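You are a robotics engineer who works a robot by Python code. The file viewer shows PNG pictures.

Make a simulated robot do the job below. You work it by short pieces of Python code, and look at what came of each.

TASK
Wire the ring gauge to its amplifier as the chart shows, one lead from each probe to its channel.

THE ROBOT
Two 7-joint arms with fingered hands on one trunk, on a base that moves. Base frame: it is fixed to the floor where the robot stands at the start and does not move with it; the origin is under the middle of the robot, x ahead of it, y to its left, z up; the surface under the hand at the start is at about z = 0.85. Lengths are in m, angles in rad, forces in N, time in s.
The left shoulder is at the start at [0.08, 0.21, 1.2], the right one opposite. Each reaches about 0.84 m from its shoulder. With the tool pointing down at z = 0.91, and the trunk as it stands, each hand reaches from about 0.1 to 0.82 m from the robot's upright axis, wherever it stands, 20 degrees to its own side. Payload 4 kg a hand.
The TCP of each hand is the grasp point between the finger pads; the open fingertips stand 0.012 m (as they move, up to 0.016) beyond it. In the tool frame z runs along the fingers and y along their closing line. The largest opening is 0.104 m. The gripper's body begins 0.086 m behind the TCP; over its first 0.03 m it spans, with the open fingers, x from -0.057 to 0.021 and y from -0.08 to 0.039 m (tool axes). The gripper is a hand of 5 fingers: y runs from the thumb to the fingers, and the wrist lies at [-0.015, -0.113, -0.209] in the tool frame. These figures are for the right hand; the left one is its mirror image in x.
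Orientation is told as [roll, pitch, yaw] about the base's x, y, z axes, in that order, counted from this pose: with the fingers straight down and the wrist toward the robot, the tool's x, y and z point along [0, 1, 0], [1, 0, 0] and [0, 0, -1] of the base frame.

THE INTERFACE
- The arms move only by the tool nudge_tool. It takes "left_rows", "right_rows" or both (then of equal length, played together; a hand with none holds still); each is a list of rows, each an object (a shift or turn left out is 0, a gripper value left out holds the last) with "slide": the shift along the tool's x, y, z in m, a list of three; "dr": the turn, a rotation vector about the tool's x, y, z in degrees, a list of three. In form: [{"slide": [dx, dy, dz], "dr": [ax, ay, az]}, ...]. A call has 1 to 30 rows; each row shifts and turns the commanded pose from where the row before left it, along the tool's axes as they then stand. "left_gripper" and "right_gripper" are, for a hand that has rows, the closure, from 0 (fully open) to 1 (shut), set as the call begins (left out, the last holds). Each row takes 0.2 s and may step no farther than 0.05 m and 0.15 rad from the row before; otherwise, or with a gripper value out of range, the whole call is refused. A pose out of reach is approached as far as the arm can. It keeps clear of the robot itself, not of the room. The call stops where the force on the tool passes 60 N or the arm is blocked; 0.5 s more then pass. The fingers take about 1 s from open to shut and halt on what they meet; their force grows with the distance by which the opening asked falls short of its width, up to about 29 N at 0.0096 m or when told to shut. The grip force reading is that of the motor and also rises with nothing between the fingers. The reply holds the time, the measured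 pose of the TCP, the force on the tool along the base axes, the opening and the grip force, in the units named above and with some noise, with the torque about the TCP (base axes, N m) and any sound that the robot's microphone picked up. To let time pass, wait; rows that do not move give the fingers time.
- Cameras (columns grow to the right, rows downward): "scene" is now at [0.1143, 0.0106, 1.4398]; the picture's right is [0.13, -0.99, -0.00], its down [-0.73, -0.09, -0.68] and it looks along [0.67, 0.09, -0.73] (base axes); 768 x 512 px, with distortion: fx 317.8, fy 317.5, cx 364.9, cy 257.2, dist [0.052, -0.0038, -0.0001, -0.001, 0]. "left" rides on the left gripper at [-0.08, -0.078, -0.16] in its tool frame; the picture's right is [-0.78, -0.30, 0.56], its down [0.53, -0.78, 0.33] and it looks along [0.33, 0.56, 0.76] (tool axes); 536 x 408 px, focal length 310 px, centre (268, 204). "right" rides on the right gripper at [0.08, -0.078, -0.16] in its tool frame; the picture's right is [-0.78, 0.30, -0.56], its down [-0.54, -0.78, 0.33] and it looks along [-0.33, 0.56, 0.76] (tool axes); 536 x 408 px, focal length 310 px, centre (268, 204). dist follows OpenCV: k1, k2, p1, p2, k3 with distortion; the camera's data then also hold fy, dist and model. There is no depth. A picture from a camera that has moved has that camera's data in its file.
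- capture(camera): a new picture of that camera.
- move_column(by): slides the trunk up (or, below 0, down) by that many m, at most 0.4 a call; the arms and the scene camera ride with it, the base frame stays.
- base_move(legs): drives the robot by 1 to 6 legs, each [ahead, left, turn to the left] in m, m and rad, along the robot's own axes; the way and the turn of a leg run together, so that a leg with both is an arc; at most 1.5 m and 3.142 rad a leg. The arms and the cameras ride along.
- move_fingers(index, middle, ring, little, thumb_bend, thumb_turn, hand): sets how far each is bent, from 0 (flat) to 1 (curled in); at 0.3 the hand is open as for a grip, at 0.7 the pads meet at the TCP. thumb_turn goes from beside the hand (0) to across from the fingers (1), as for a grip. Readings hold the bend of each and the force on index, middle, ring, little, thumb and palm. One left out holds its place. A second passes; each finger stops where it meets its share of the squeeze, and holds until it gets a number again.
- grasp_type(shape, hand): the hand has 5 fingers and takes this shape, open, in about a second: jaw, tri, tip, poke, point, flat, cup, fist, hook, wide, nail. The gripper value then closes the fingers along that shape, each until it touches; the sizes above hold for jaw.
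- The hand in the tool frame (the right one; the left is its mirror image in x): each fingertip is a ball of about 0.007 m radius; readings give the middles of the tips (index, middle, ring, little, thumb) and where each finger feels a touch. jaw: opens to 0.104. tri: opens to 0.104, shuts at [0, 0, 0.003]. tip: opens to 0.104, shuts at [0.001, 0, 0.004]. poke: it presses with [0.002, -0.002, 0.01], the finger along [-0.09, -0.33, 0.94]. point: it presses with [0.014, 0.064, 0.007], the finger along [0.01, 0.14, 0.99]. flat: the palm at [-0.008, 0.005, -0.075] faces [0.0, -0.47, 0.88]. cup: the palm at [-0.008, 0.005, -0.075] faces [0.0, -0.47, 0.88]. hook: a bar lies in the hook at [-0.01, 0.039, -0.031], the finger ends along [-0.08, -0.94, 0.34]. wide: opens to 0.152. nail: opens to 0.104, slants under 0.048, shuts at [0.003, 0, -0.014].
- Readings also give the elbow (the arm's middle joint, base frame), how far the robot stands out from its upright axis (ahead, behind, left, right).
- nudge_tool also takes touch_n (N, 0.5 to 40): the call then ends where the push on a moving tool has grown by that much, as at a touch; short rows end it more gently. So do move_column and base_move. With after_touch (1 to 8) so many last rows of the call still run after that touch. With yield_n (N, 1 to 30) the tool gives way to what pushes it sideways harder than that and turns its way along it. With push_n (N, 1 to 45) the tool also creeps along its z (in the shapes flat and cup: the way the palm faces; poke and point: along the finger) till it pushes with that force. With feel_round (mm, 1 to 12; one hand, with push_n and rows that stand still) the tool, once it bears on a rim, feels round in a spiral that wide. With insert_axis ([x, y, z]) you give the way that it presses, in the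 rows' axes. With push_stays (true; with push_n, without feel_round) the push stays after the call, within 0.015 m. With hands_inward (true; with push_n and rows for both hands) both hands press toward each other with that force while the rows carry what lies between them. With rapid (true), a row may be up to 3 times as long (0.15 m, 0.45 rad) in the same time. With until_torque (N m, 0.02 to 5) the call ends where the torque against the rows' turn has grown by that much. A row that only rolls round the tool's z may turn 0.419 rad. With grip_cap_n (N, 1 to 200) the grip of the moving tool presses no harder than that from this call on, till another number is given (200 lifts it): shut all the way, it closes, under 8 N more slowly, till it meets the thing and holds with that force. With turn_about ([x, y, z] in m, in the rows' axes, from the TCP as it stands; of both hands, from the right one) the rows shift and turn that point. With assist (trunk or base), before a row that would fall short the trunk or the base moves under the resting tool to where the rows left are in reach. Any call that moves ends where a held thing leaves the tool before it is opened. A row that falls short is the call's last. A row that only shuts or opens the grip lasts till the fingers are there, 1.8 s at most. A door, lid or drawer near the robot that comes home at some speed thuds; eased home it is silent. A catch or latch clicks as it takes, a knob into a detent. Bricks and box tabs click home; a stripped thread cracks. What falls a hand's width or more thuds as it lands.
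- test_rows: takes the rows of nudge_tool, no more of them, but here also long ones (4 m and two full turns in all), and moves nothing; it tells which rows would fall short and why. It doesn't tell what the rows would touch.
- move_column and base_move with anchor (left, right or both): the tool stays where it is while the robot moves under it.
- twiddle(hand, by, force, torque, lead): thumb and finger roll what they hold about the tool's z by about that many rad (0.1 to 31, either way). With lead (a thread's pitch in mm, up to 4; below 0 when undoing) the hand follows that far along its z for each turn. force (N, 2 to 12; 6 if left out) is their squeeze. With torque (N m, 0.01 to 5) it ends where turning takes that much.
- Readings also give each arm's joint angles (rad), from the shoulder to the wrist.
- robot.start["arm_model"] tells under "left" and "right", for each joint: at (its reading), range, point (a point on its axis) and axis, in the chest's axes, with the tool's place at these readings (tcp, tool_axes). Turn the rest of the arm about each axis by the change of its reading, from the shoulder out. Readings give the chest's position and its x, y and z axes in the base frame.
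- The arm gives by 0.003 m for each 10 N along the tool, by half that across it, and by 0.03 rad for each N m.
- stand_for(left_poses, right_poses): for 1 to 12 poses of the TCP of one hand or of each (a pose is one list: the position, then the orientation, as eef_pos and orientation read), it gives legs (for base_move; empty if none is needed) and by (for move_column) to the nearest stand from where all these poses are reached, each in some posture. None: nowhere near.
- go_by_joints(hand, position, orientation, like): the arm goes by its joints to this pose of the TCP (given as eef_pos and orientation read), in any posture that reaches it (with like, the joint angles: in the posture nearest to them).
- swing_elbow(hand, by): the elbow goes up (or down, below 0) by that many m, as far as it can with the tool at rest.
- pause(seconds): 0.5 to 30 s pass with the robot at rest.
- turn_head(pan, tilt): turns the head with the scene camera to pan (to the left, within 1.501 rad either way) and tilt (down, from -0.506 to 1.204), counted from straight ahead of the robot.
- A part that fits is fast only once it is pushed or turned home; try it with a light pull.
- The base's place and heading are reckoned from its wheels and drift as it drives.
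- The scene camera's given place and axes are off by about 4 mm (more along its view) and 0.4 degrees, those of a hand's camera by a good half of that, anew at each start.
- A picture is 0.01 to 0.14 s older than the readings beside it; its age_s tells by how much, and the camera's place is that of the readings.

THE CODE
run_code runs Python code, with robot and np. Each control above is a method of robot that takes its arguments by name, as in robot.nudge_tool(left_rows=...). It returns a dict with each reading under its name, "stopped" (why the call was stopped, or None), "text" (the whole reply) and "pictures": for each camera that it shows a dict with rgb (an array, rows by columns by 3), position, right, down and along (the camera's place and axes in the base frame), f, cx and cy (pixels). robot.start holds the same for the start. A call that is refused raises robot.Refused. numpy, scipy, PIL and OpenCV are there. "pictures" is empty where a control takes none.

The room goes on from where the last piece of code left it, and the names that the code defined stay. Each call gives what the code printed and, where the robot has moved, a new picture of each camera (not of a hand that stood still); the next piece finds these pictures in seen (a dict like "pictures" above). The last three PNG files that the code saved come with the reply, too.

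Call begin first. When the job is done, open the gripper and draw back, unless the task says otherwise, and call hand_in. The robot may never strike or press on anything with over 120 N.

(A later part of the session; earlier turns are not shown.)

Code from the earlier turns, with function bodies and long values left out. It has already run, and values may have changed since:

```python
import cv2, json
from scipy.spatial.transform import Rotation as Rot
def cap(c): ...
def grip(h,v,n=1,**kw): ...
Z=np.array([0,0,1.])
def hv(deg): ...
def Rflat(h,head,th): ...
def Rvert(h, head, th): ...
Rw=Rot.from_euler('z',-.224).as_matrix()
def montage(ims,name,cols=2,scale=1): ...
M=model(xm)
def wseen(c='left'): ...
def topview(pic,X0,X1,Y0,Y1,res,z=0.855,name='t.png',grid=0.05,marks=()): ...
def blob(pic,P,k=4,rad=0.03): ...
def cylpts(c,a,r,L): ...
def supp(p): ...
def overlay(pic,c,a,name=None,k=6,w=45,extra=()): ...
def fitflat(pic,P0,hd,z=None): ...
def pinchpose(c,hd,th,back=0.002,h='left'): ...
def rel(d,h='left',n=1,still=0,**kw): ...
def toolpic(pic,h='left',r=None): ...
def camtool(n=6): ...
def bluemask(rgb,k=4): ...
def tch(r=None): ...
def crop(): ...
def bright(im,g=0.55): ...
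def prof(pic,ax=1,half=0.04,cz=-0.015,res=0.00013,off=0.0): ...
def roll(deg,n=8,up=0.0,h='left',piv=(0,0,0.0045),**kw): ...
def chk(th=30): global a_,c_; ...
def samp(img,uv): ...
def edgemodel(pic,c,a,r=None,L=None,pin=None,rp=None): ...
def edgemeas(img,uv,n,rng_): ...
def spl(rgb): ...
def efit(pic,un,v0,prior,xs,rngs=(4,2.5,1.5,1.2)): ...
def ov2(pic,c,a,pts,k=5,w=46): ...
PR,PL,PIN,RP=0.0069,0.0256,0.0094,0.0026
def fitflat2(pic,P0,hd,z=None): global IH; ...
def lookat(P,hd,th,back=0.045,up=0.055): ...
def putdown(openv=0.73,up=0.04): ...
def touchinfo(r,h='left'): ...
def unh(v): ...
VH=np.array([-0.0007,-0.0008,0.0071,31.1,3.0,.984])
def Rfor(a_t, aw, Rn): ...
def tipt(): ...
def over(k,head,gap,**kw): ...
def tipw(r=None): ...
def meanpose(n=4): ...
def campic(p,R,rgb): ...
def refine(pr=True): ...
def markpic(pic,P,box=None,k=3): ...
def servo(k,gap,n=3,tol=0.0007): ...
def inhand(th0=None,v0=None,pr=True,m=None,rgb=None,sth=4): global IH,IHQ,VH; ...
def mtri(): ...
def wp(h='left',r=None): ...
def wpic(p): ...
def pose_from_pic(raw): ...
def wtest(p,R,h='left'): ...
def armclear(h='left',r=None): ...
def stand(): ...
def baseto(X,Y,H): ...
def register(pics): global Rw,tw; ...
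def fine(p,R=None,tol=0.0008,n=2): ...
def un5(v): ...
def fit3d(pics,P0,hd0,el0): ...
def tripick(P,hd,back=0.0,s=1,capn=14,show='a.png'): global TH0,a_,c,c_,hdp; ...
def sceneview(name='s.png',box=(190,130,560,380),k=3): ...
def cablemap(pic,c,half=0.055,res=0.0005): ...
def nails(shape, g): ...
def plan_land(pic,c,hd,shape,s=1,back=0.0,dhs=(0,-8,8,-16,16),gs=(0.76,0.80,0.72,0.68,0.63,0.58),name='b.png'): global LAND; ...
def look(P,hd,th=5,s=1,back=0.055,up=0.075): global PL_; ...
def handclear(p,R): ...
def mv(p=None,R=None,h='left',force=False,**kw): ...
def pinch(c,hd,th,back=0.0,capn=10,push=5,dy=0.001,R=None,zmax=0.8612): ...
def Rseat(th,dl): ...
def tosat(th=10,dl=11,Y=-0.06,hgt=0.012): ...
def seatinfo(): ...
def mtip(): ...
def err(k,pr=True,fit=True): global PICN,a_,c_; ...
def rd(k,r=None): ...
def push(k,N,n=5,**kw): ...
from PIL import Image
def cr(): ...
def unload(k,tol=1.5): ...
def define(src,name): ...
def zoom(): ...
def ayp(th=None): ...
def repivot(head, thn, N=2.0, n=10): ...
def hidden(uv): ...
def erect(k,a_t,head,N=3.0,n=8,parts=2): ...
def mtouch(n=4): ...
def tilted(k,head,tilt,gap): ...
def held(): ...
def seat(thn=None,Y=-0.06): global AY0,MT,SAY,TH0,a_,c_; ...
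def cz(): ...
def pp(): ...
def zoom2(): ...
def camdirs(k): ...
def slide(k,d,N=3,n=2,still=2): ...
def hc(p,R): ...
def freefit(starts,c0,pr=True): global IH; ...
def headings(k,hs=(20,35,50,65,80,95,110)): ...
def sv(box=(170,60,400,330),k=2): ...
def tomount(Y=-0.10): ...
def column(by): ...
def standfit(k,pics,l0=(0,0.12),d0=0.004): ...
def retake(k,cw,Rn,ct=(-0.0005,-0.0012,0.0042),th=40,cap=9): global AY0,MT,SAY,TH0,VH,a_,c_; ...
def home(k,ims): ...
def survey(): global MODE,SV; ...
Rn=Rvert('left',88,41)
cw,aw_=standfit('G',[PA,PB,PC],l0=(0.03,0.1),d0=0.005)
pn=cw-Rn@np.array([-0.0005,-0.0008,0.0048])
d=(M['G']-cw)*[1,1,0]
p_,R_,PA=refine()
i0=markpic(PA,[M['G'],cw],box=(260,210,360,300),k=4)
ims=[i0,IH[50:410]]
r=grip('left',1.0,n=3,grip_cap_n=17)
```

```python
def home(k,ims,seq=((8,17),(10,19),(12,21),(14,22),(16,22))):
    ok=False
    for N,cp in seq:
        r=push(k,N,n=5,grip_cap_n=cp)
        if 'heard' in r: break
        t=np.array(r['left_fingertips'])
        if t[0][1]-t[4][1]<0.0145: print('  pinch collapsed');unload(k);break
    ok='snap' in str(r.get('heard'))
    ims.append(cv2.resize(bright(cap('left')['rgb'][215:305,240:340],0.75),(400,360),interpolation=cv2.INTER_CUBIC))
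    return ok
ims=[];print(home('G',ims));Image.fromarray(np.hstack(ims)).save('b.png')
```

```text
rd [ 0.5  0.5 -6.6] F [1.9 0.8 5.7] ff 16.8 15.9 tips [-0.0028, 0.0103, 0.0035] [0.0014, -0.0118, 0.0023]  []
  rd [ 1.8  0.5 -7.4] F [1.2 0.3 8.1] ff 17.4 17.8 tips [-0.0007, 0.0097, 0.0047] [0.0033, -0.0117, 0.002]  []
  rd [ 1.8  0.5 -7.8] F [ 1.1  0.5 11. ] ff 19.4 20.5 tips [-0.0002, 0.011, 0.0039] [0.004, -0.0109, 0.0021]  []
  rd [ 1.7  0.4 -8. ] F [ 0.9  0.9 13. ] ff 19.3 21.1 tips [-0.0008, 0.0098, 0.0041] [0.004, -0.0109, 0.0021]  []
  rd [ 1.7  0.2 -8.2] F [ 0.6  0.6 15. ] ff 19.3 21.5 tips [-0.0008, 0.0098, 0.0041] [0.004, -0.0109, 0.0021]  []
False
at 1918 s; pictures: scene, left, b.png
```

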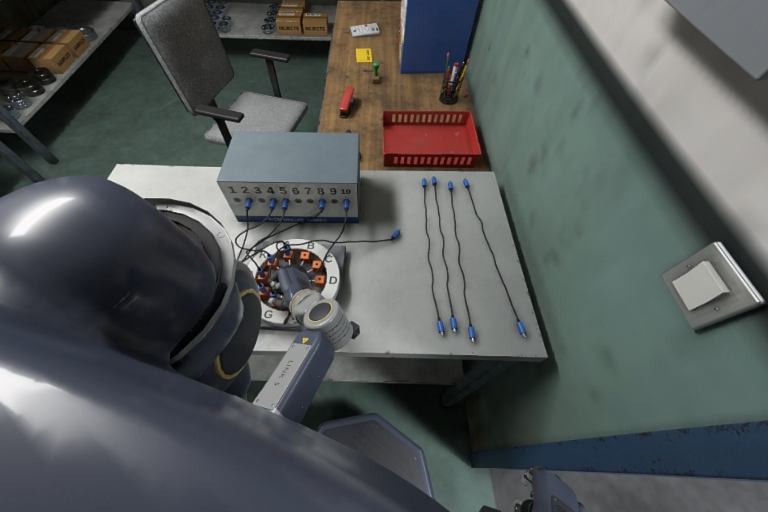

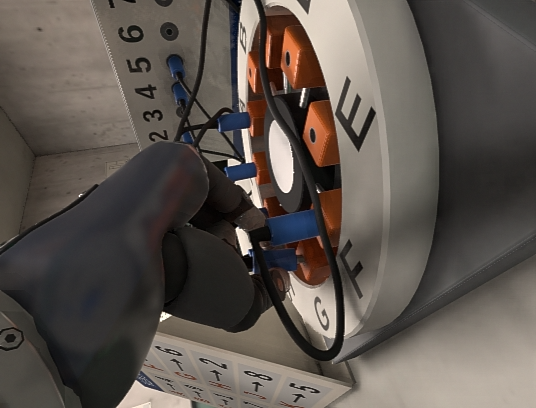

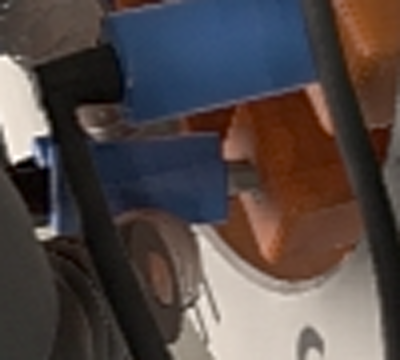

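```python
unload('G',tol=4)
r=grip('left',1.0,n=3,grip_cap_n=8);touchinfo(r)
SAY=8;MT=mtouch(2).mean(0);AY0=6;o,v,u=cerr('G');ims=[zoomk('G')];print(u,v)
Image.fromarray(np.hstack(ims+[IH[50:410]])).save('b.png')
```

```text
rd [ 1.   0.3 -8.3] F [1.8 1.  2. ] ff 21.8 20.5 tips [-0.0012, 0.0098, 0.0049] [0.0029, -0.0109, 0.0026]  []
  pp [0.5861 0.0805 0.9106] F [1.4 0.2 2.8] ff [10.7, 0.0, 0.0, 0.1, 10.2, 0.0] touch [(0, [-0.0016, 0.0068, 0.0043]), (4, [0.002, -0.0075, 0.0014])] 
  middle: view 4.1 across 1.0 depth 5.7 mm; lean across -2.5, th 36.5 (27, 0.26)
[ 0.9021 -0.4315  0.    ] [0.4315 0.9021 0.    ]
at 1922 s; pictures: scene, b.png
```

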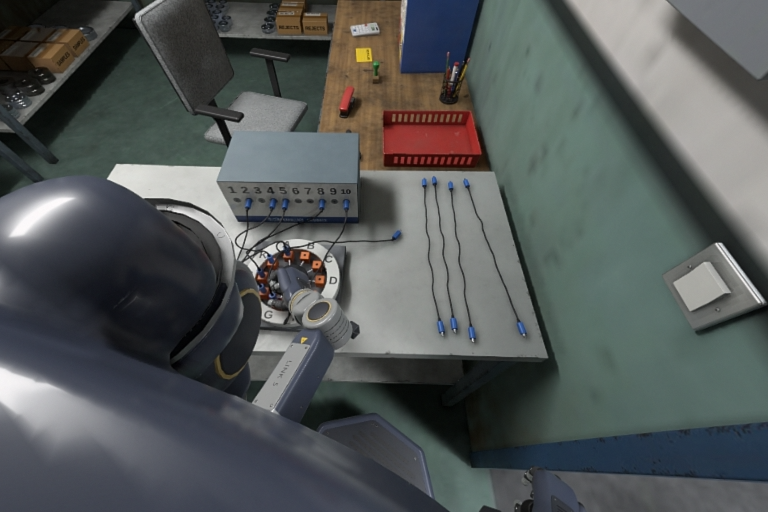

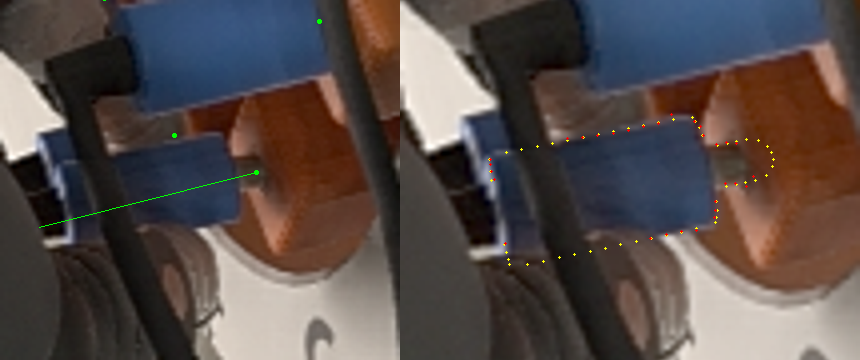

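```python
unload('G',tol=1.0);grip('left',0.82,n=3)
p_,R_,PA=refine();i0=markpic(PA,[M['G'],M['G']+Z*0.01,M['G']+Z*0.02,M['G']+Z*0.03],box=(240,210,340,300),k=4)
Rn=Rot.from_rotvec(hv(88)*np.radians(-7)).as_matrix()@Rvert('left',88,41)
cw=M['G']+Z*(PL/2+0.0045)+[0.0005,0.0012,0]
ct=np.array([-0.0018,-0.0012,0.0027]);pn=cw+Z*0.001-Rn@ct
mv(pn,Rn,astep=0.04,step=0.004,q=True,force=True);fine(pn,Rn)
r=grip('left',1.0,n=3,grip_cap_n=12);touchinfo(r)
c_=Rn.T@(cw-pn);a_=Rn.T@-Z;rd('G')
MT=mtouch(2).mean(0);TH0=41;AY0=-7;SAY=5;VH[:3]=c_
o,v,u=cerr('G');Image.fromarray(np.hstack([i0,zoomk('G')])).save('b.png')
```

```text
rd [ 1.7  1.  -6.6] F [ 0.2 -0.1  0.8] ff 5.8 6.0 tips [-0.001, 0.0096, 0.0051] [0.003, -0.0141, 0.0033]  []
refine ['D', 'E', 6] [-0.0005 -0.0001 -0.0009  0.0003 -0.0013  0.0006] res 0.14
  pp [0.5846 0.0817 0.9159] F [-0.3  0.   0.1] ff [11.6, 0.1, 0.0, 0.0, 11.6, 0.1] touch [(0, [-0.0009, 0.007, 0.0033]), (4, [-0.0009, -0.0065, 0.0025])] 
  rd [ 1.1  0.8 -3.7] F [-0.3  0.   0.1] ff 11.6 11.6 tips [-0.0009, 0.0112, 0.0046] [-0.0001, -0.0109, 0.0039]  []
  middle: view 2.1 across 1.0 depth 4.8 mm; lean across -1.6, th 43.7 (29, 0.26)
at 1930 s; pictures: scene, left, b.png
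```

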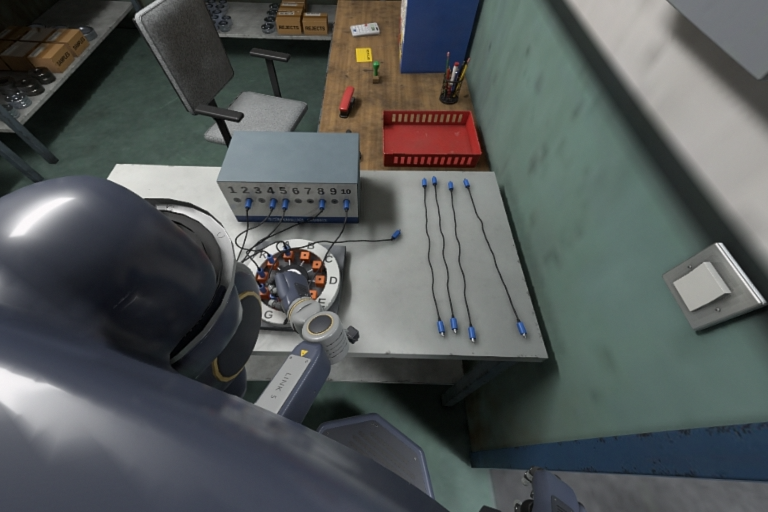

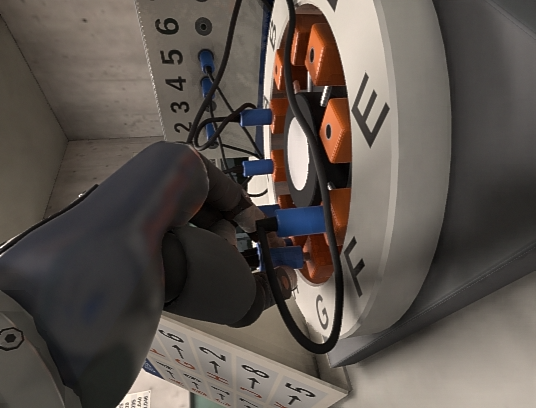

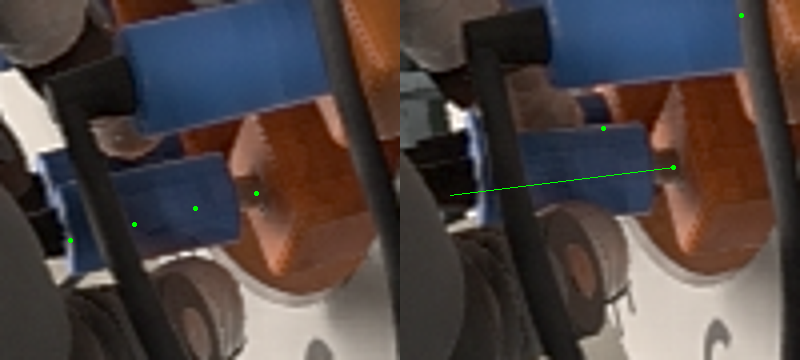

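```python
slide('G',-u*0.0011-v*0.0013,N=5,n=3,still=2);o,v,u=cerr('G');ims=[zoomk('G')]
print(home('G',ims,seq=((8,15),(10,17),(12,19),(14,20))));Image.fromarray(np.hstack(ims)).save('b.png')
```

```text
rd [-1.   0.4 -6.7] F [1.2 0.8 5.1] ff 12.3 11.3 tips [-0.0009, 0.0114, 0.0038] [0.0007, -0.0107, 0.0024]  []
  middle: view -0.5 across 0.9 depth 4.3 mm; lean across -2.2, th 43.2 (27, 0.16)
  rd [ 0.1 -0.2 -7.6] F [1.9 1.3 5.2] ff 12.9 13.0 tips [-0.0112, 0.0106, 0.0035] [0.0044, -0.009, 0.0022]  []
  rd [  0.6  -3.2 -11.9] F [ 0.9 -1.7  5.4] ff 18.1 17.8 tips [-0.0044, 0.0109, 0.0045] [0.0085, -0.0081, 0.001]  []
  rd [  0.8  -3.  -14.8] F [ 0.9 -3.1  9.4] ff 20.4 20.3 tips [-0.0016, 0.0116, 0.004] [0.0103, -0.0075, 0.0016]  []
  rd [  2.1  -2.3 -15.4] F [ 1.7 -3.1 12.3] ff 22.1 22.1 tips [-0.0011, 0.0106, 0.0045] [0.0114, -0.0082, 0.0013]  []
False
at 1936 s; pictures: scene, left, b.png
```

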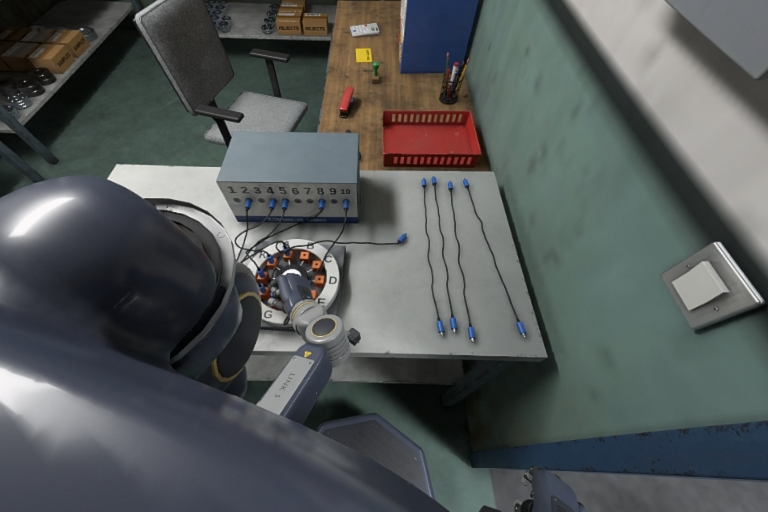

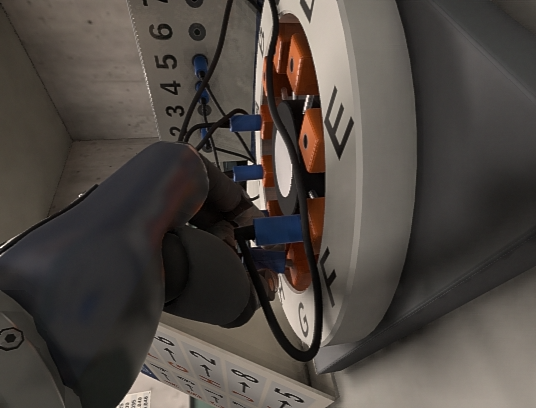

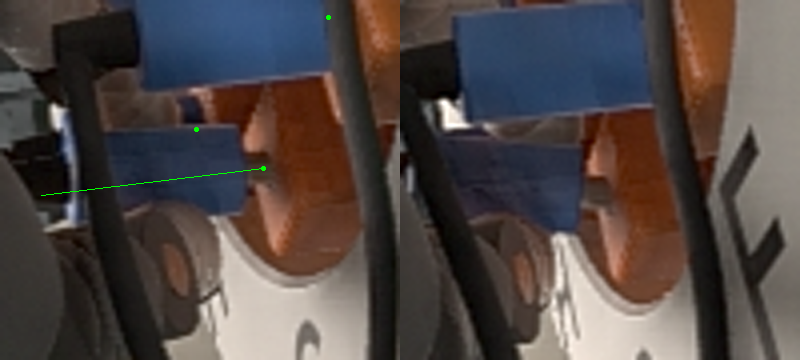

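```python
r=push('G',3,n=6,grip_cap_n=6);ims=[]
p_,R_,PICN=refine();ims.append(zoomk('G'));touchinfo(r)
r=push('G',3,n=6,grip_cap_n=4);p_,R_,PICN=refine();ims.append(zoomk('G'));touchinfo(r)
Image.fromarray(np.hstack(ims)).save('b.png')
```

```text
rd [  0.8  -1.6 -14.2] F [ 0.7 -1.6  6.7] ff 8.1 8.0 tips [-0.0011, 0.0106, 0.0045] [0.0071, -0.0105, 0.0031]  []
refine [6] [-0.      0.     -0.0003  0.      0.0005  0.    ] res 0.07
  pp [0.5842 0.0794 0.9055] F [ 0.7 -1.6  6.7] ff [8.1, 0.0, 0.0, 0.0, 8.0, 0.0] touch [(0, [0.0003, 0.0079, 0.0044]), (4, [0.0054, -0.006, 0.0016])] 
  rd [ -0.9   0.2 -12.4] F [ 0.2 -0.6  3.3] ff 5.7 6.1 tips [-0.0014, 0.0116, 0.0045] [0.005, -0.0119, 0.0026]  []
refine [6] [ 0.0001 -0.0002 -0.0001  0.      0.0001 -0.0003] res 0.05
  pp [0.5825 0.0811 0.9073] F [ 0.2 -0.6  3.3] ff [5.7, 0.0, 0.1, 0.1, 6.1, 0.0] touch [(0, [-0.0007, 0.0064, 0.0035]), (4, [0.0027, -0.0056, 0.0022])]
at 1939 s; pictures: scene, b.png
```

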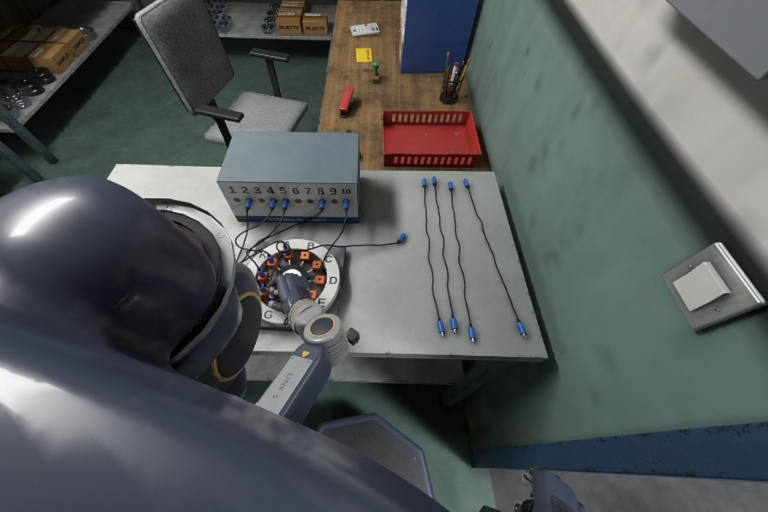

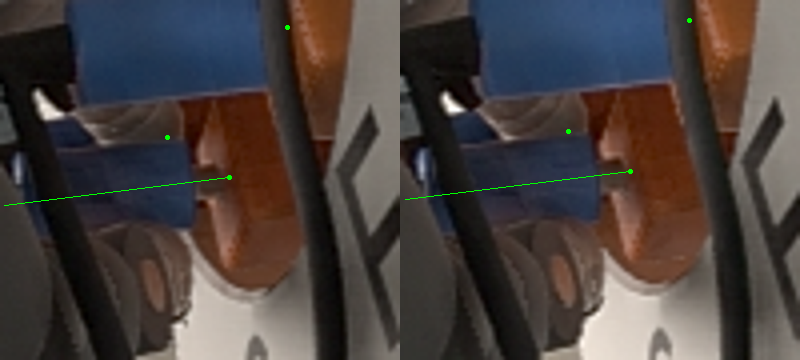

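```python
unload('G',tol=1.0);grip('left',0.82,n=3)
Rn=Rot.from_rotvec(hv(88)*np.radians(2)).as_matrix()@Rvert('left',88,41)
cw=M['G']+Z*(PL/2+0.005)+[0.0008,0.0012,0]
ct=np.array([-0.0014,-0.0010,0.0031]);pn=cw+Z*0.0045-Rn@ct
mv(pn,Rn,astep=0.04,step=0.004,q=True,force=True);fine(pn,Rn)
p_,R_,PA=refine();i0=markpic(PA,[M['G'],M['G']+Z*0.01,M['G']+Z*0.02,M['G']+Z*0.03],box=(240,210,340,300),k=4)
r=grip('left',1.0,n=3,grip_cap_n=10);touchinfo(r)
c_=Rn.T@(cw-pn);a_=Rn.T@-Z;rd('G')
MT=mtouch(2).mean(0);TH0=41;AY0=0;SAY=5;VH[:3]=c_
o,v,u=cerr('G');Image.fromarray(np.hstack([i0,zoomk('G')])).save('b.png')
```

```text
rd [ -0.6  -0.  -10.7] F [-0.2 -0.6  0.3] ff 5.5 5.8 tips [-0.0014, 0.0116, 0.0045] [0.0031, -0.012, 0.0032]  []
refine ['D', 'E', 6] [-0.001  -0.0008 -0.0014  0.0005 -0.0005 -0.0001] res 0.13
  pp [0.5832 0.0809 0.9201] F [-0.2  0.1  0. ] ff [9.1, 0.0, 0.0, 0.1, 9.1, 0.0] touch [(0, [-0.0008, 0.0068, 0.0027]), (4, [-0.0005, -0.0073, 0.002])] 
  rd [-0.3  0.6 -2.8] F [-0.2  0.1  0. ] ff 9.1 9.1 tips [-0.0005, 0.0112, 0.0041] [-0.0003, -0.0116, 0.0029]  []
  middle: view 1.0 across 1.2 depth 4.7 mm; lean across -2.6, th 42.4 (25, 0.25)
at 1948 s; pictures: scene, left, b.png
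```

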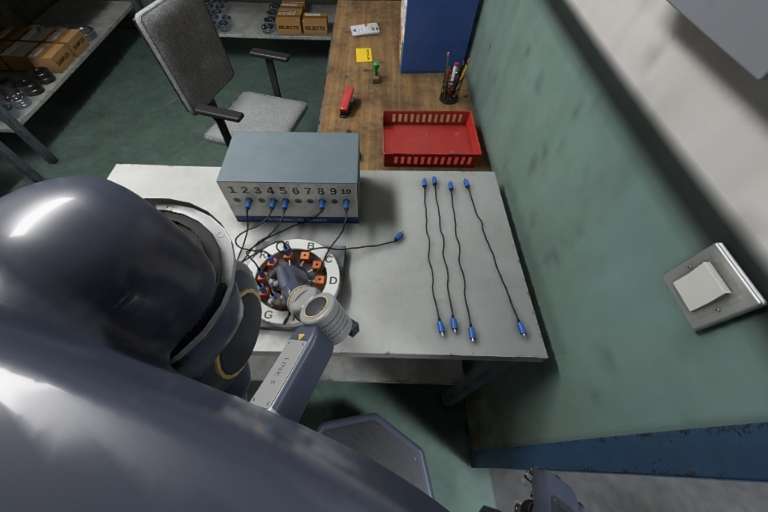

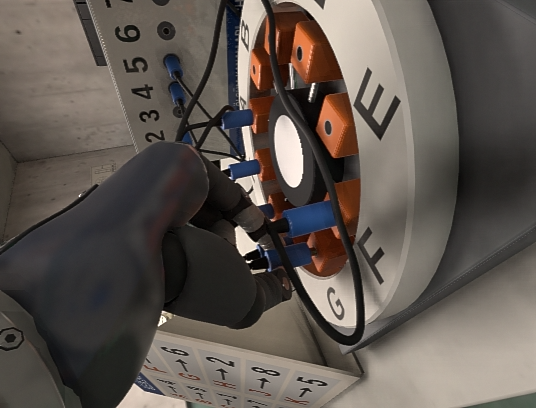

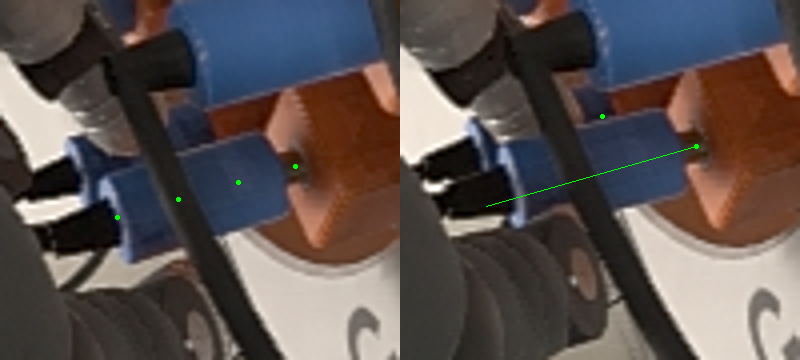

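```python
def home2(k,seq=((6.5,10),(8,11),(9.5,12),(11,13),(12.5,14),(14,16)),n=5):
    for N,cp in seq:
        r=push(k,N,n=n,grip_cap_n=cp)
        if 'heard' in r: return 'snap' in str(r['heard'])
        t=np.array(r['left_fingertips'])
        if t[0][1]-t[4][1]<0.0155: print('  pinch collapsed');unload(k);return False
        if abs(t[4][0]-t[0][0])>0.0065: print('  scissored');return False
    return False
slide('G',-u*0.0017-v*0.0008,N=4,n=3,still=2);o,v,u=cerr('G');ims=[zoomk('G')]
print(home2('G'));p_,R_,PICN=refine(pr=False);ims.append(zoomk('G'));Image.fromarray(np.hstack(ims)).save('b.png')
```

```text
rd [ 0.8  0.7 -3.3] F [0.6 0.  4.2] ff 9.7 9.0 tips [-0.0005, 0.012, 0.0041] [0.0013, -0.0127, 0.0036]  []
  middle: view 1.0 across 1.4 depth 5.1 mm; lean across -1.9, th 40.6 (27, 0.24)
  rd [ 0.9  0.3 -3.6] F [1.3 0.4 5.2] ff 10.0 8.9 tips [-0.0005, 0.012, 0.0041] [0.0012, -0.0109, 0.0028]  []
  rd [ 0.2  0.3 -5.8] F [1.6 0.7 7.5] ff 11.0 10.1 tips [-0.0014, 0.0133, 0.0042] [0.0018, -0.0096, 0.0029]  []
  rd [ 1.2  0.3 -6.2] F [ 1.1 -0.1  8.2] ff 12.5 12.3 tips [-0.0013, 0.0123, 0.0039] [0.0032, -0.0102, 0.0027]  []
  rd [ 0.9  0.5 -7.3] F [0.9 0.1 9.5] ff 13.0 12.6 tips [0.0004, 0.0128, 0.0044] [0.0039, -0.0105, 0.0021]  []
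  rd [ 0.   1.  -9.8] F [ 1.2  0.4 10.9] ff 13.8 12.9 tips [-0.0015, 0.0134, 0.0036] [0.0051, -0.0094, 0.0024]  []
  scissored
False
at 1955 s; pictures: scene, left, b.png
```

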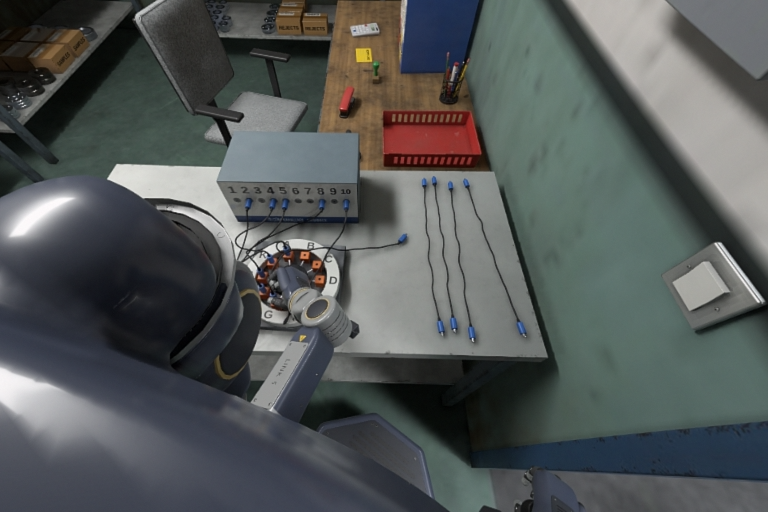

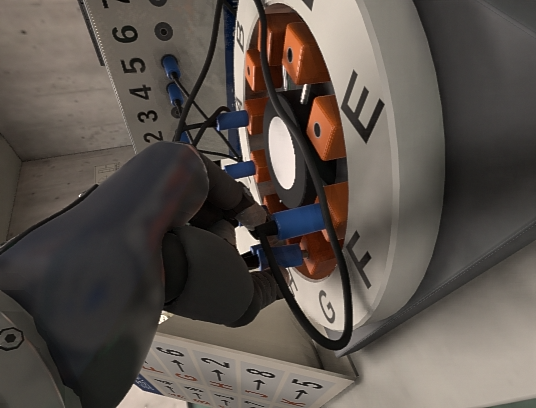

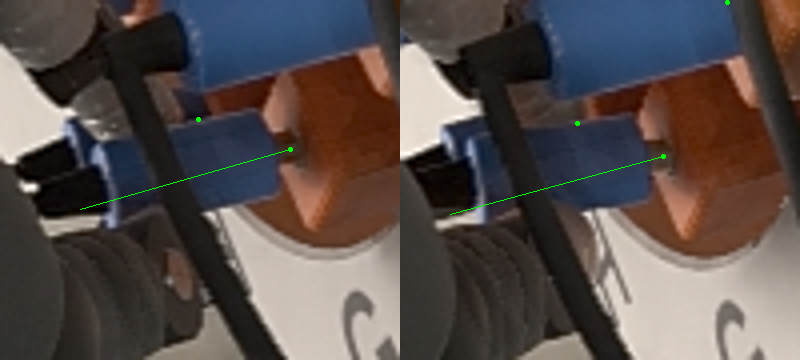

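```python
ims=[]
for i in range(3):
    r=slide('G',-wp()[1][:,1]*[1,1,0]*0.0015,N=11,n=2,still=2)
    p_,R_,PICN=refine(pr=False);ims.append(zoomk('G'))
    if 'heard' in r: print(r['heard']);break
    t=np.array(r['left_fingertips'])
    if t[0][1]-t[4][1]<0.0155: print('collapsed');unload('G');break
Image.fromarray(np.hstack(ims)).save('b.png')
```

```text
rd [-0.4  0.8 -9.8] F [ 3.5  0.9 11.1] ff 14.7 12.5 tips [-0.0023, 0.0129, 0.0052] [0.0051, -0.0094, 0.0024]  []
  rd [ 0.3  1.5 -9.4] F [ 3.9  0.6 10.9] ff 15.2 12.3 tips [-0.0023, 0.0129, 0.0052] [0.0032, -0.0086, 0.0021]  []
  rd [-1.7  0.6 -8.9] F [ 5.  -0.  10.9] ff 16.3 12.0 tips [-0.0023, 0.0129, 0.0052] [0.0032, -0.0086, 0.0021]  []
at 1958 s; pictures: scene, b.png
```

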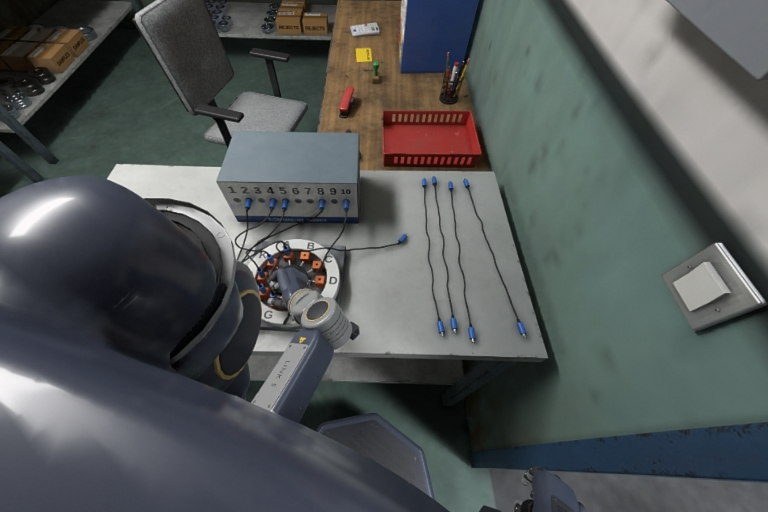

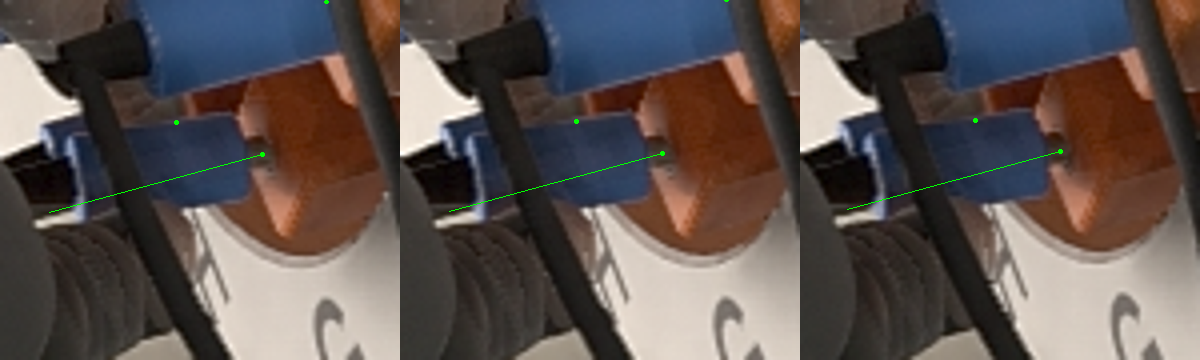

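```python
rel(wp()[1][:,1]*[1,1,0]*0.0035,n=2,still=1,grip_cap_n=7);unload('G',tol=1.0);grip('left',0.82,n=3)
Rn=Rvert('left',88,43)
cw=M['G']+Z*(PL/2+0.005)+[0.0010,0.0012,0]
ct=np.array([-0.0014,-0.0010,0.0031]);pn=cw+Z*0.0045-Rn@ct
mv(pn,Rn,astep=0.04,step=0.004,q=True,force=True);fine(pn,Rn)
r=grip('left',1.0,n=3,grip_cap_n=10);touchinfo(r)
c_=Rn.T@(cw-pn);a_=Rn.T@-Z;rd('G')
MT=mtouch(2).mean(0);TH0=43;AY0=0;SAY=6;VH[:3]=c_
o,v,u=cerr('G');ims=[zoomk('G')]
for i in range(3):
    r=rel(-u*0.0015,n=2,still=2);rd('G');o,v,u=cerr('G');ims.append(zoomk('G'))
    if o[1]<-0.0006 or (Rw@r['left_mean force'])@u>1.8: break
Image.fromarray(np.hstack(ims)).save('b.png')
```

```text
rd [-0.2  0.9 -8.6] F [0.6 0.3 0. ] ff 7.7 7.5 tips [-0.0015, 0.013, 0.0043] [0.0021, -0.0113, 0.0032]  []
  pp [0.585  0.0815 0.9192] F [-0.2 -0.1  0.3] ff [6.5, 0.1, 0.0, 0.0, 6.9, 0.0] touch [(0, [-0.0009, 0.0058, 0.0045]), (4, [-0.0008, -0.0085, 0.0028])] 
  rd [ 1.4  1.3 -3.8] F [-0.2 -0.1  0.3] ff 6.5 6.9 tips [-0.0014, 0.0102, 0.0048] [0.0001, -0.0125, 0.0029]  []
  middle: view 3.2 across 1.8 depth 6.3 mm; lean across -3.2, th 44.9 (25, 0.22)
  rd [ 2.6  3.2 -4.1] F [ 0.2 -0.1 -0.1] ff 9.3 9.4 tips [-0.0009, 0.0103, 0.0049] [-0.0005, -0.0111, 0.0031]  []
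  middle: view 2.8 across 1.0 depth 6.2 mm; lean across -1.7, th 43.3 (25, 0.22)
  rd [-0.4  2.8 -3.1] F [ 0.9 -0.5  0.8] ff 9.5 9.1 tips [-0.0009, 0.0107, 0.0055] [-0.0005, -0.0111, 0.0031]  []
  middle: view 3.3 across 0.4 depth 6.3 mm; lean across -1.0, th 43.2 (23, 0.22)
  rd [-1.2  3.2 -4.1] F [1.9 0.1 2.5] ff 11.3 10.0 tips [-0.0009, 0.0107, 0.0055] [-0.0006, -0.0114, 0.0034]  []
  middle: view 3.3 across -0.5 depth 6.4 mm; lean across 2.8, th 42.8 (27, 0.25)
at 1971 s; pictures: scene, left, b.png
```

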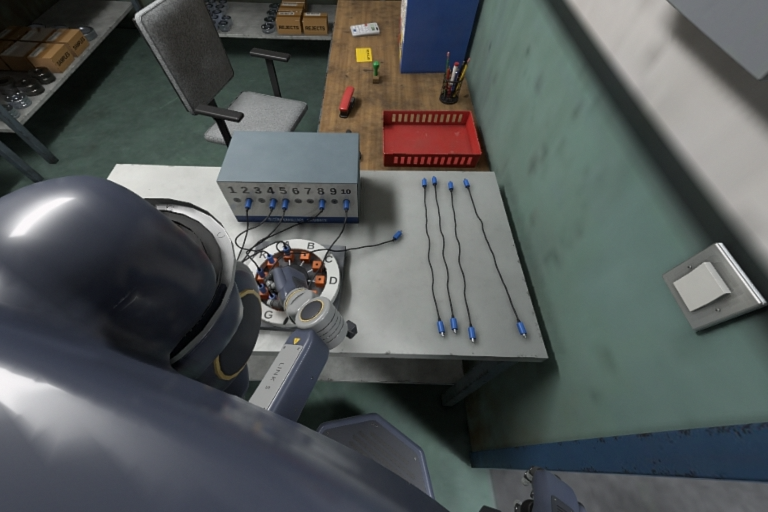

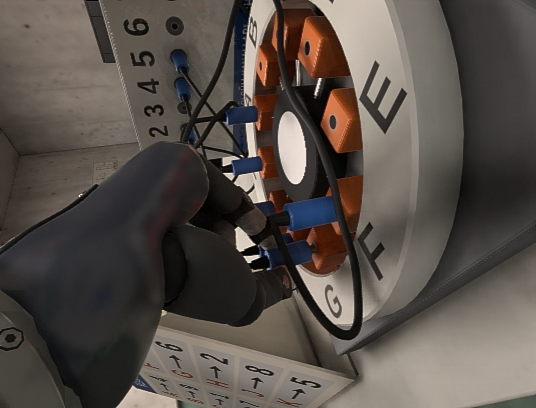

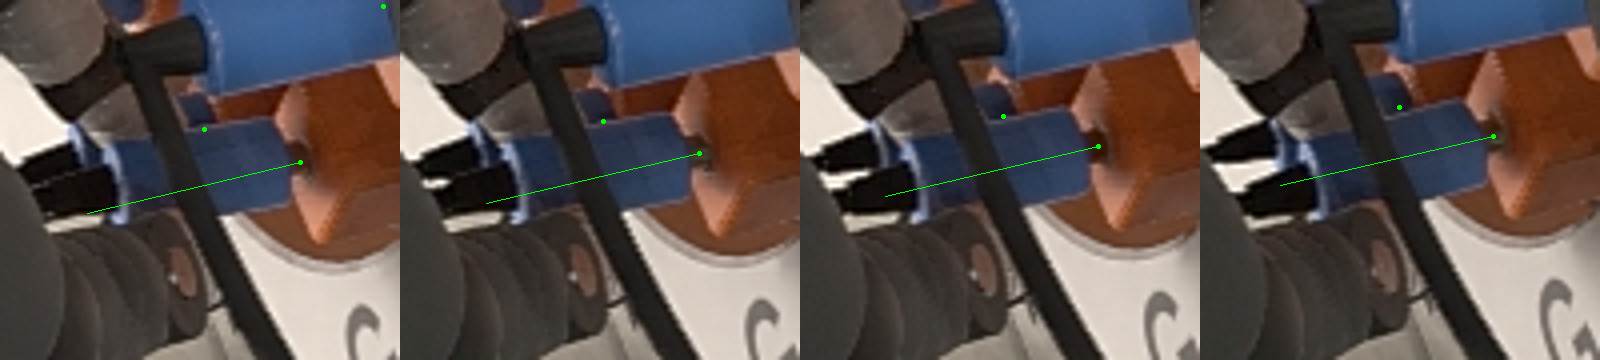

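```python
r=rel(-v*0.001,n=2,still=1);rd('G')
print(home2('G',seq=((8,12),(11,14),(13,15),(15,16))));p_,R_,PICN=refine(pr=False);Image.fromarray(zoomk('G')).save('b.png')
```

```text
rd [-1.9  1.9 -4.3] F [1.6 1.  3.3] ff 11.5 10.4 tips [-0.0009, 0.0107, 0.0055] [0.0003, -0.0111, 0.0043]  []
  rd [-0.1  2.3 -4.8] F [3.9 0.8 6.9] ff 15.1 10.8 tips [-0.004, 0.0114, 0.005] [0.0008, -0.0098, 0.003]  []
  rd [ -1.2   5.1 -10.3] F [2.7 4.1 6.5] ff 13.5 11.0 tips [-0.0016, 0.0082, 0.0042] [0.0027, -0.0064, 0.0018]  []
  pinch collapsed
  rd [-0.9  6.2 -9.1] F [ 2.   5.1 -0.2] ff 12.4 11.3 tips [-0.0016, 0.0082, 0.0042] [0.0017, -0.0056, 0.0025]  []
False
at 1977 s; pictures: scene, left, b.png
```

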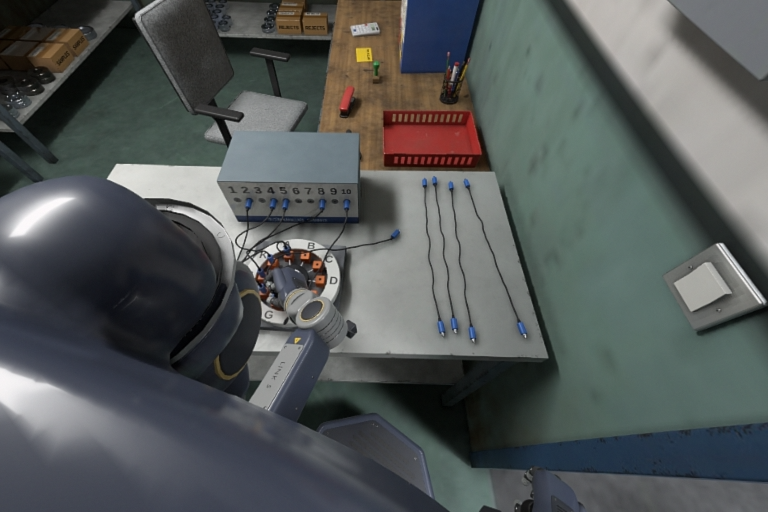

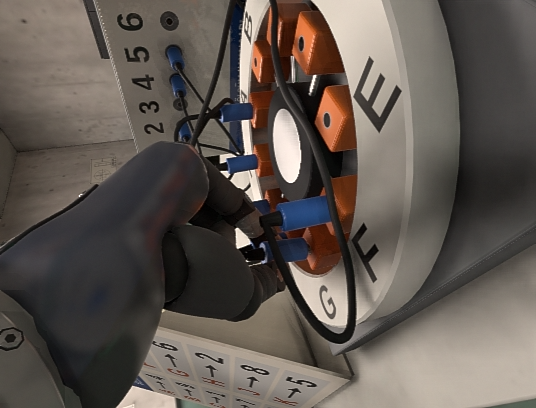

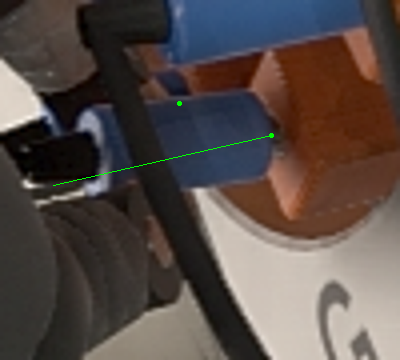

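```python
grip('left',0.80,n=3);tch()
p,R=wp();mv(p+[0.001,-0.006,0.016],step=0.005,q=True,force=True)
p_,R_,PA=refine();i0=markpic(PA,[M['G'],M['G']+Z*0.01,M['G']+Z*0.02,M['G']+Z*0.03],box=(250,200,370,300),k=4)
Image.fromarray(i0).save('b.png');tch()
```

```text
t 1979.0 gap 0.0231 ff [0.0, 0.1, 0.0, 0.0, 0.0, 0.0] touch [] tips [-0.0003, 0.0189, 0.0031] [-0.0002, -0.0178, 0.0025] F [0.6 1.3 0.5]
refine ['D', 'E', 6] [-0.0011 -0.0001 -0.0009  0.0003 -0.0005  0.0003] res 0.1
  t 1980.2 gap 0.0224 ff [0.1, 0.0, 0.0, 0.0, 0.1, 0.0] touch [] tips [-0.0003, 0.0189, 0.0031] [-0.0002, -0.0178, 0.0025] F [ 0.5 -0.2  0. ]
at 1980 s; pictures: scene, left, b.png
```

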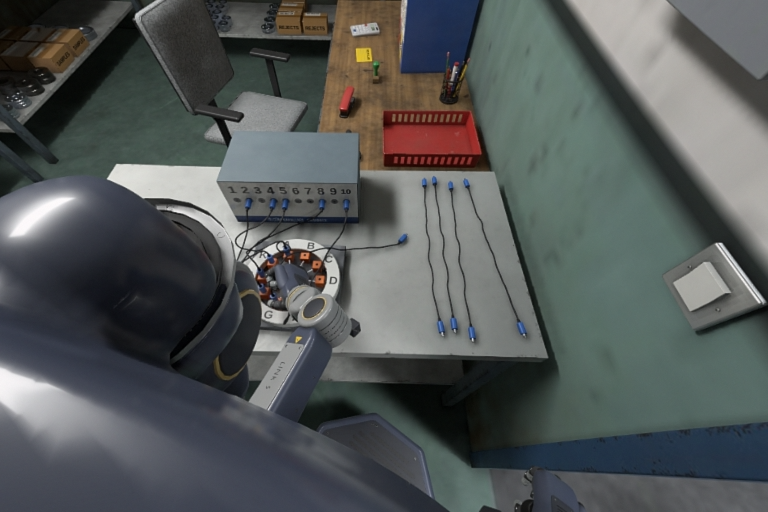

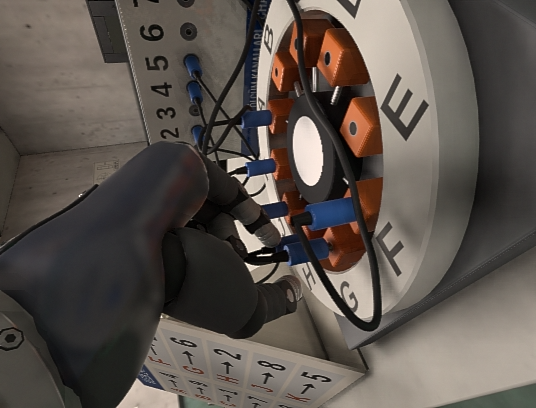

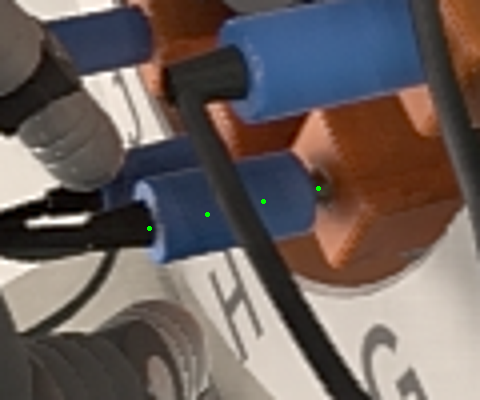

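```python
def shoulder(k,Rn,h=0.0295,off=(0,0,0),cap=4):
    global c_,a_
    aw=axisk(k);ct=np.array([-0.0006,-0.0008,0.0036])
    top=M[k]-aw*h+off;pn=top-aw*0.0090-Rn@ct
    mv(pn,Rn,astep=0.04,step=0.004,q=True,force=True);fine(pn,Rn)
    r=grip('left',1.0,n=4,grip_cap_n=cap);touchinfo(r)
    c_=Rn.T@(top+aw*PL/2-pn);a_=Rn.T@aw;rd(k)
def zk(k):
    global PICN
    p_,R_,PICN=refine(pr=False);aw=axisk(k)
    return markpic(PICN,[M[k]-aw*t for t in (0,0.0256,0.035)],box=(240,210,350,300),k=4)
Rn=Rvert('left',88,41)
shoulder('G',Rn,off=np.array([0.0003,0.0005,0]));ims=[zk('G')]
r=push('G',3,n=6);touchinfo(r);ims.append(zk('G'))
Image.fromarray(np.hstack(ims)).save('b.png')
```

```text
pp [0.5827 0.0793 0.9334] F [ 0.2 -0.3  0.3] ff [5.7, 0.1, 0.1, 0.1, 4.5, 0.0] touch [(0, [-0.0012, 0.0044, 0.0048]), (4, [0.0001, -0.0019, 0.0047])] 
  rd [-0.3 -0.2 -6.6] F [ 0.2 -0.3  0.3] ff 5.7 4.5 tips [-0.0007, 0.0091, 0.0049] [-0.0003, -0.008, 0.0024]  []
  rd [-0.3 -0.4 -7. ] F [0.6 0.1 2.2] ff 5.8 4.8 tips [-0.0007, 0.0091, 0.0049] [-0.0003, -0.008, 0.0024]  []
  pp [0.5828 0.0791 0.933 ] F [0.6 0.1 2.2] ff [5.8, 0.0, 0.0, 0.0, 4.8, 0.0] touch [(0, [-0.0007, 0.0047, 0.0047]), (4, [-0.0001, -0.003, 0.0046])]
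at 1986 s; pictures: scene, left, b.png
```

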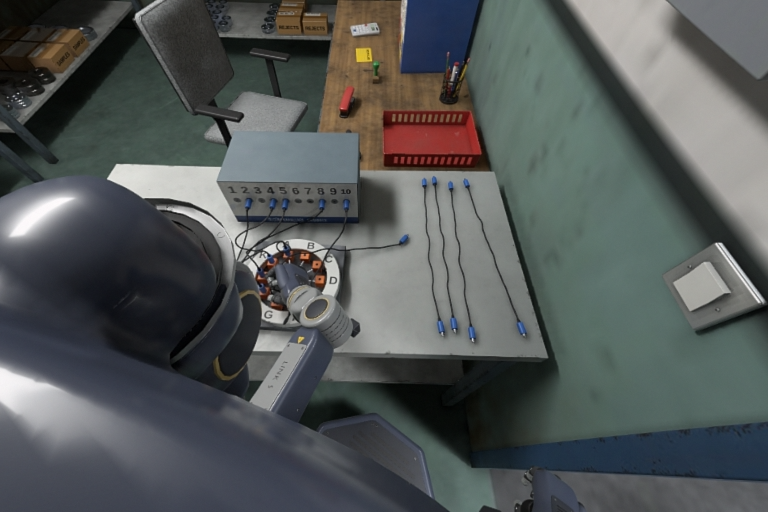

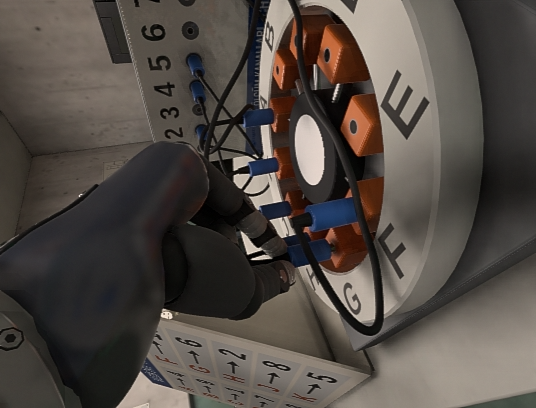

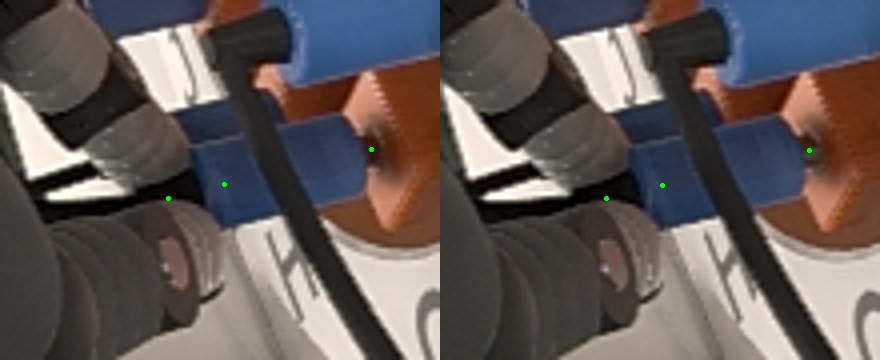

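```python
ims=[]
for N,cp in ((6,5),(9,6),(11,7),(13,8),(15,9)):
    r=push('G',N,n=5,grip_cap_n=cp);touchinfo(r);ims.append(zk('G'))
    t=np.array(r['left_fingertips']);F=Rw@r['left_mean force']
    if 'heard' in r or np.hypot(F[0],F[1])>4 or t[0][1]-t[4][1]<0.012: break
montage(ims,'b.png',3)
```

```text
rd [-0.5 -0.2 -7.4] F [ 0.5 -0.2  5. ] ff 8.5 5.4 tips [-0.0007, 0.0091, 0.0049] [0.0013, -0.0092, 0.0037]  []
  pp [0.5827 0.0792 0.9326] F [ 0.5 -0.2  5. ] ff [8.5, 0.0, 0.1, 0.0, 5.4, 0.0] touch [(0, [-0.0023, 0.0055, 0.0064]), (4, [0.0001, -0.002, 0.0033])] 
  rd [ 0.6  0.8 -8.3] F [ 1.3 -0.1  7.8] ff 9.7 6.7 tips [-0.0015, 0.0096, 0.005] [0.0005, -0.0072, 0.0026]  []
  pp [0.5837 0.0802 0.9317] F [ 1.3 -0.1  7.8] ff [9.7, 0.0, 0.0, 0.0, 6.7, 0.0] touch [(0, [-0.0012, 0.005, 0.0064]), (4, [0.0, -0.0014, 0.0044])] 
  rd [ 1.9 -0.6 -9.2] F [ 1.7 -0.2  9.4] ff 11.4 7.4 tips [-0.0006, 0.011, 0.0051] [0.0026, -0.0059, 0.0027]  []
  pp [0.5848 0.0788 0.9308] F [ 1.7 -0.2  9.4] ff [11.4, 0.1, 0.0, 0.0, 7.4, 0.0] touch [(0, [-0.0007, 0.0057, 0.0065]), (4, [0.0011, -0.0013, 0.0041])] 
  rd [ 2.  -0.5 -9.4] F [ 2.5  0.2 12.2] ff 13.7 7.3 tips [-0.0006, 0.011, 0.0051] [0.0026, -0.0059, 0.0027]  []
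  pp [0.5848 0.0787 0.9306] F [ 2.5  0.2 12.2] ff [13.7, 0.0, 0.0, 0.0, 7.3, 0.0] touch [(0, [-0.0019, 0.0075, 0.006]), (4, [0.0008, -0.0008, 0.0035])] 
  rd [  1.8  -0.1 -10.6] F [ 2.3 -0.4 13.3] ff 16.6 8.8 tips [-0.0006, 0.011, 0.0051] [0.0029, -0.006, 0.0033]  []
  pp [0.5845 0.0792 0.9294] F [ 2.3 -0.4 13.3] ff [16.6, 0.0, 0.0, 0.1, 8.8, 0.0] touch [(0, [-0.0017, 0.0065, 0.006]), (4, [0.0018, -0.0008, 0.003])]
at 1992 s; pictures: scene, left, b.png
```

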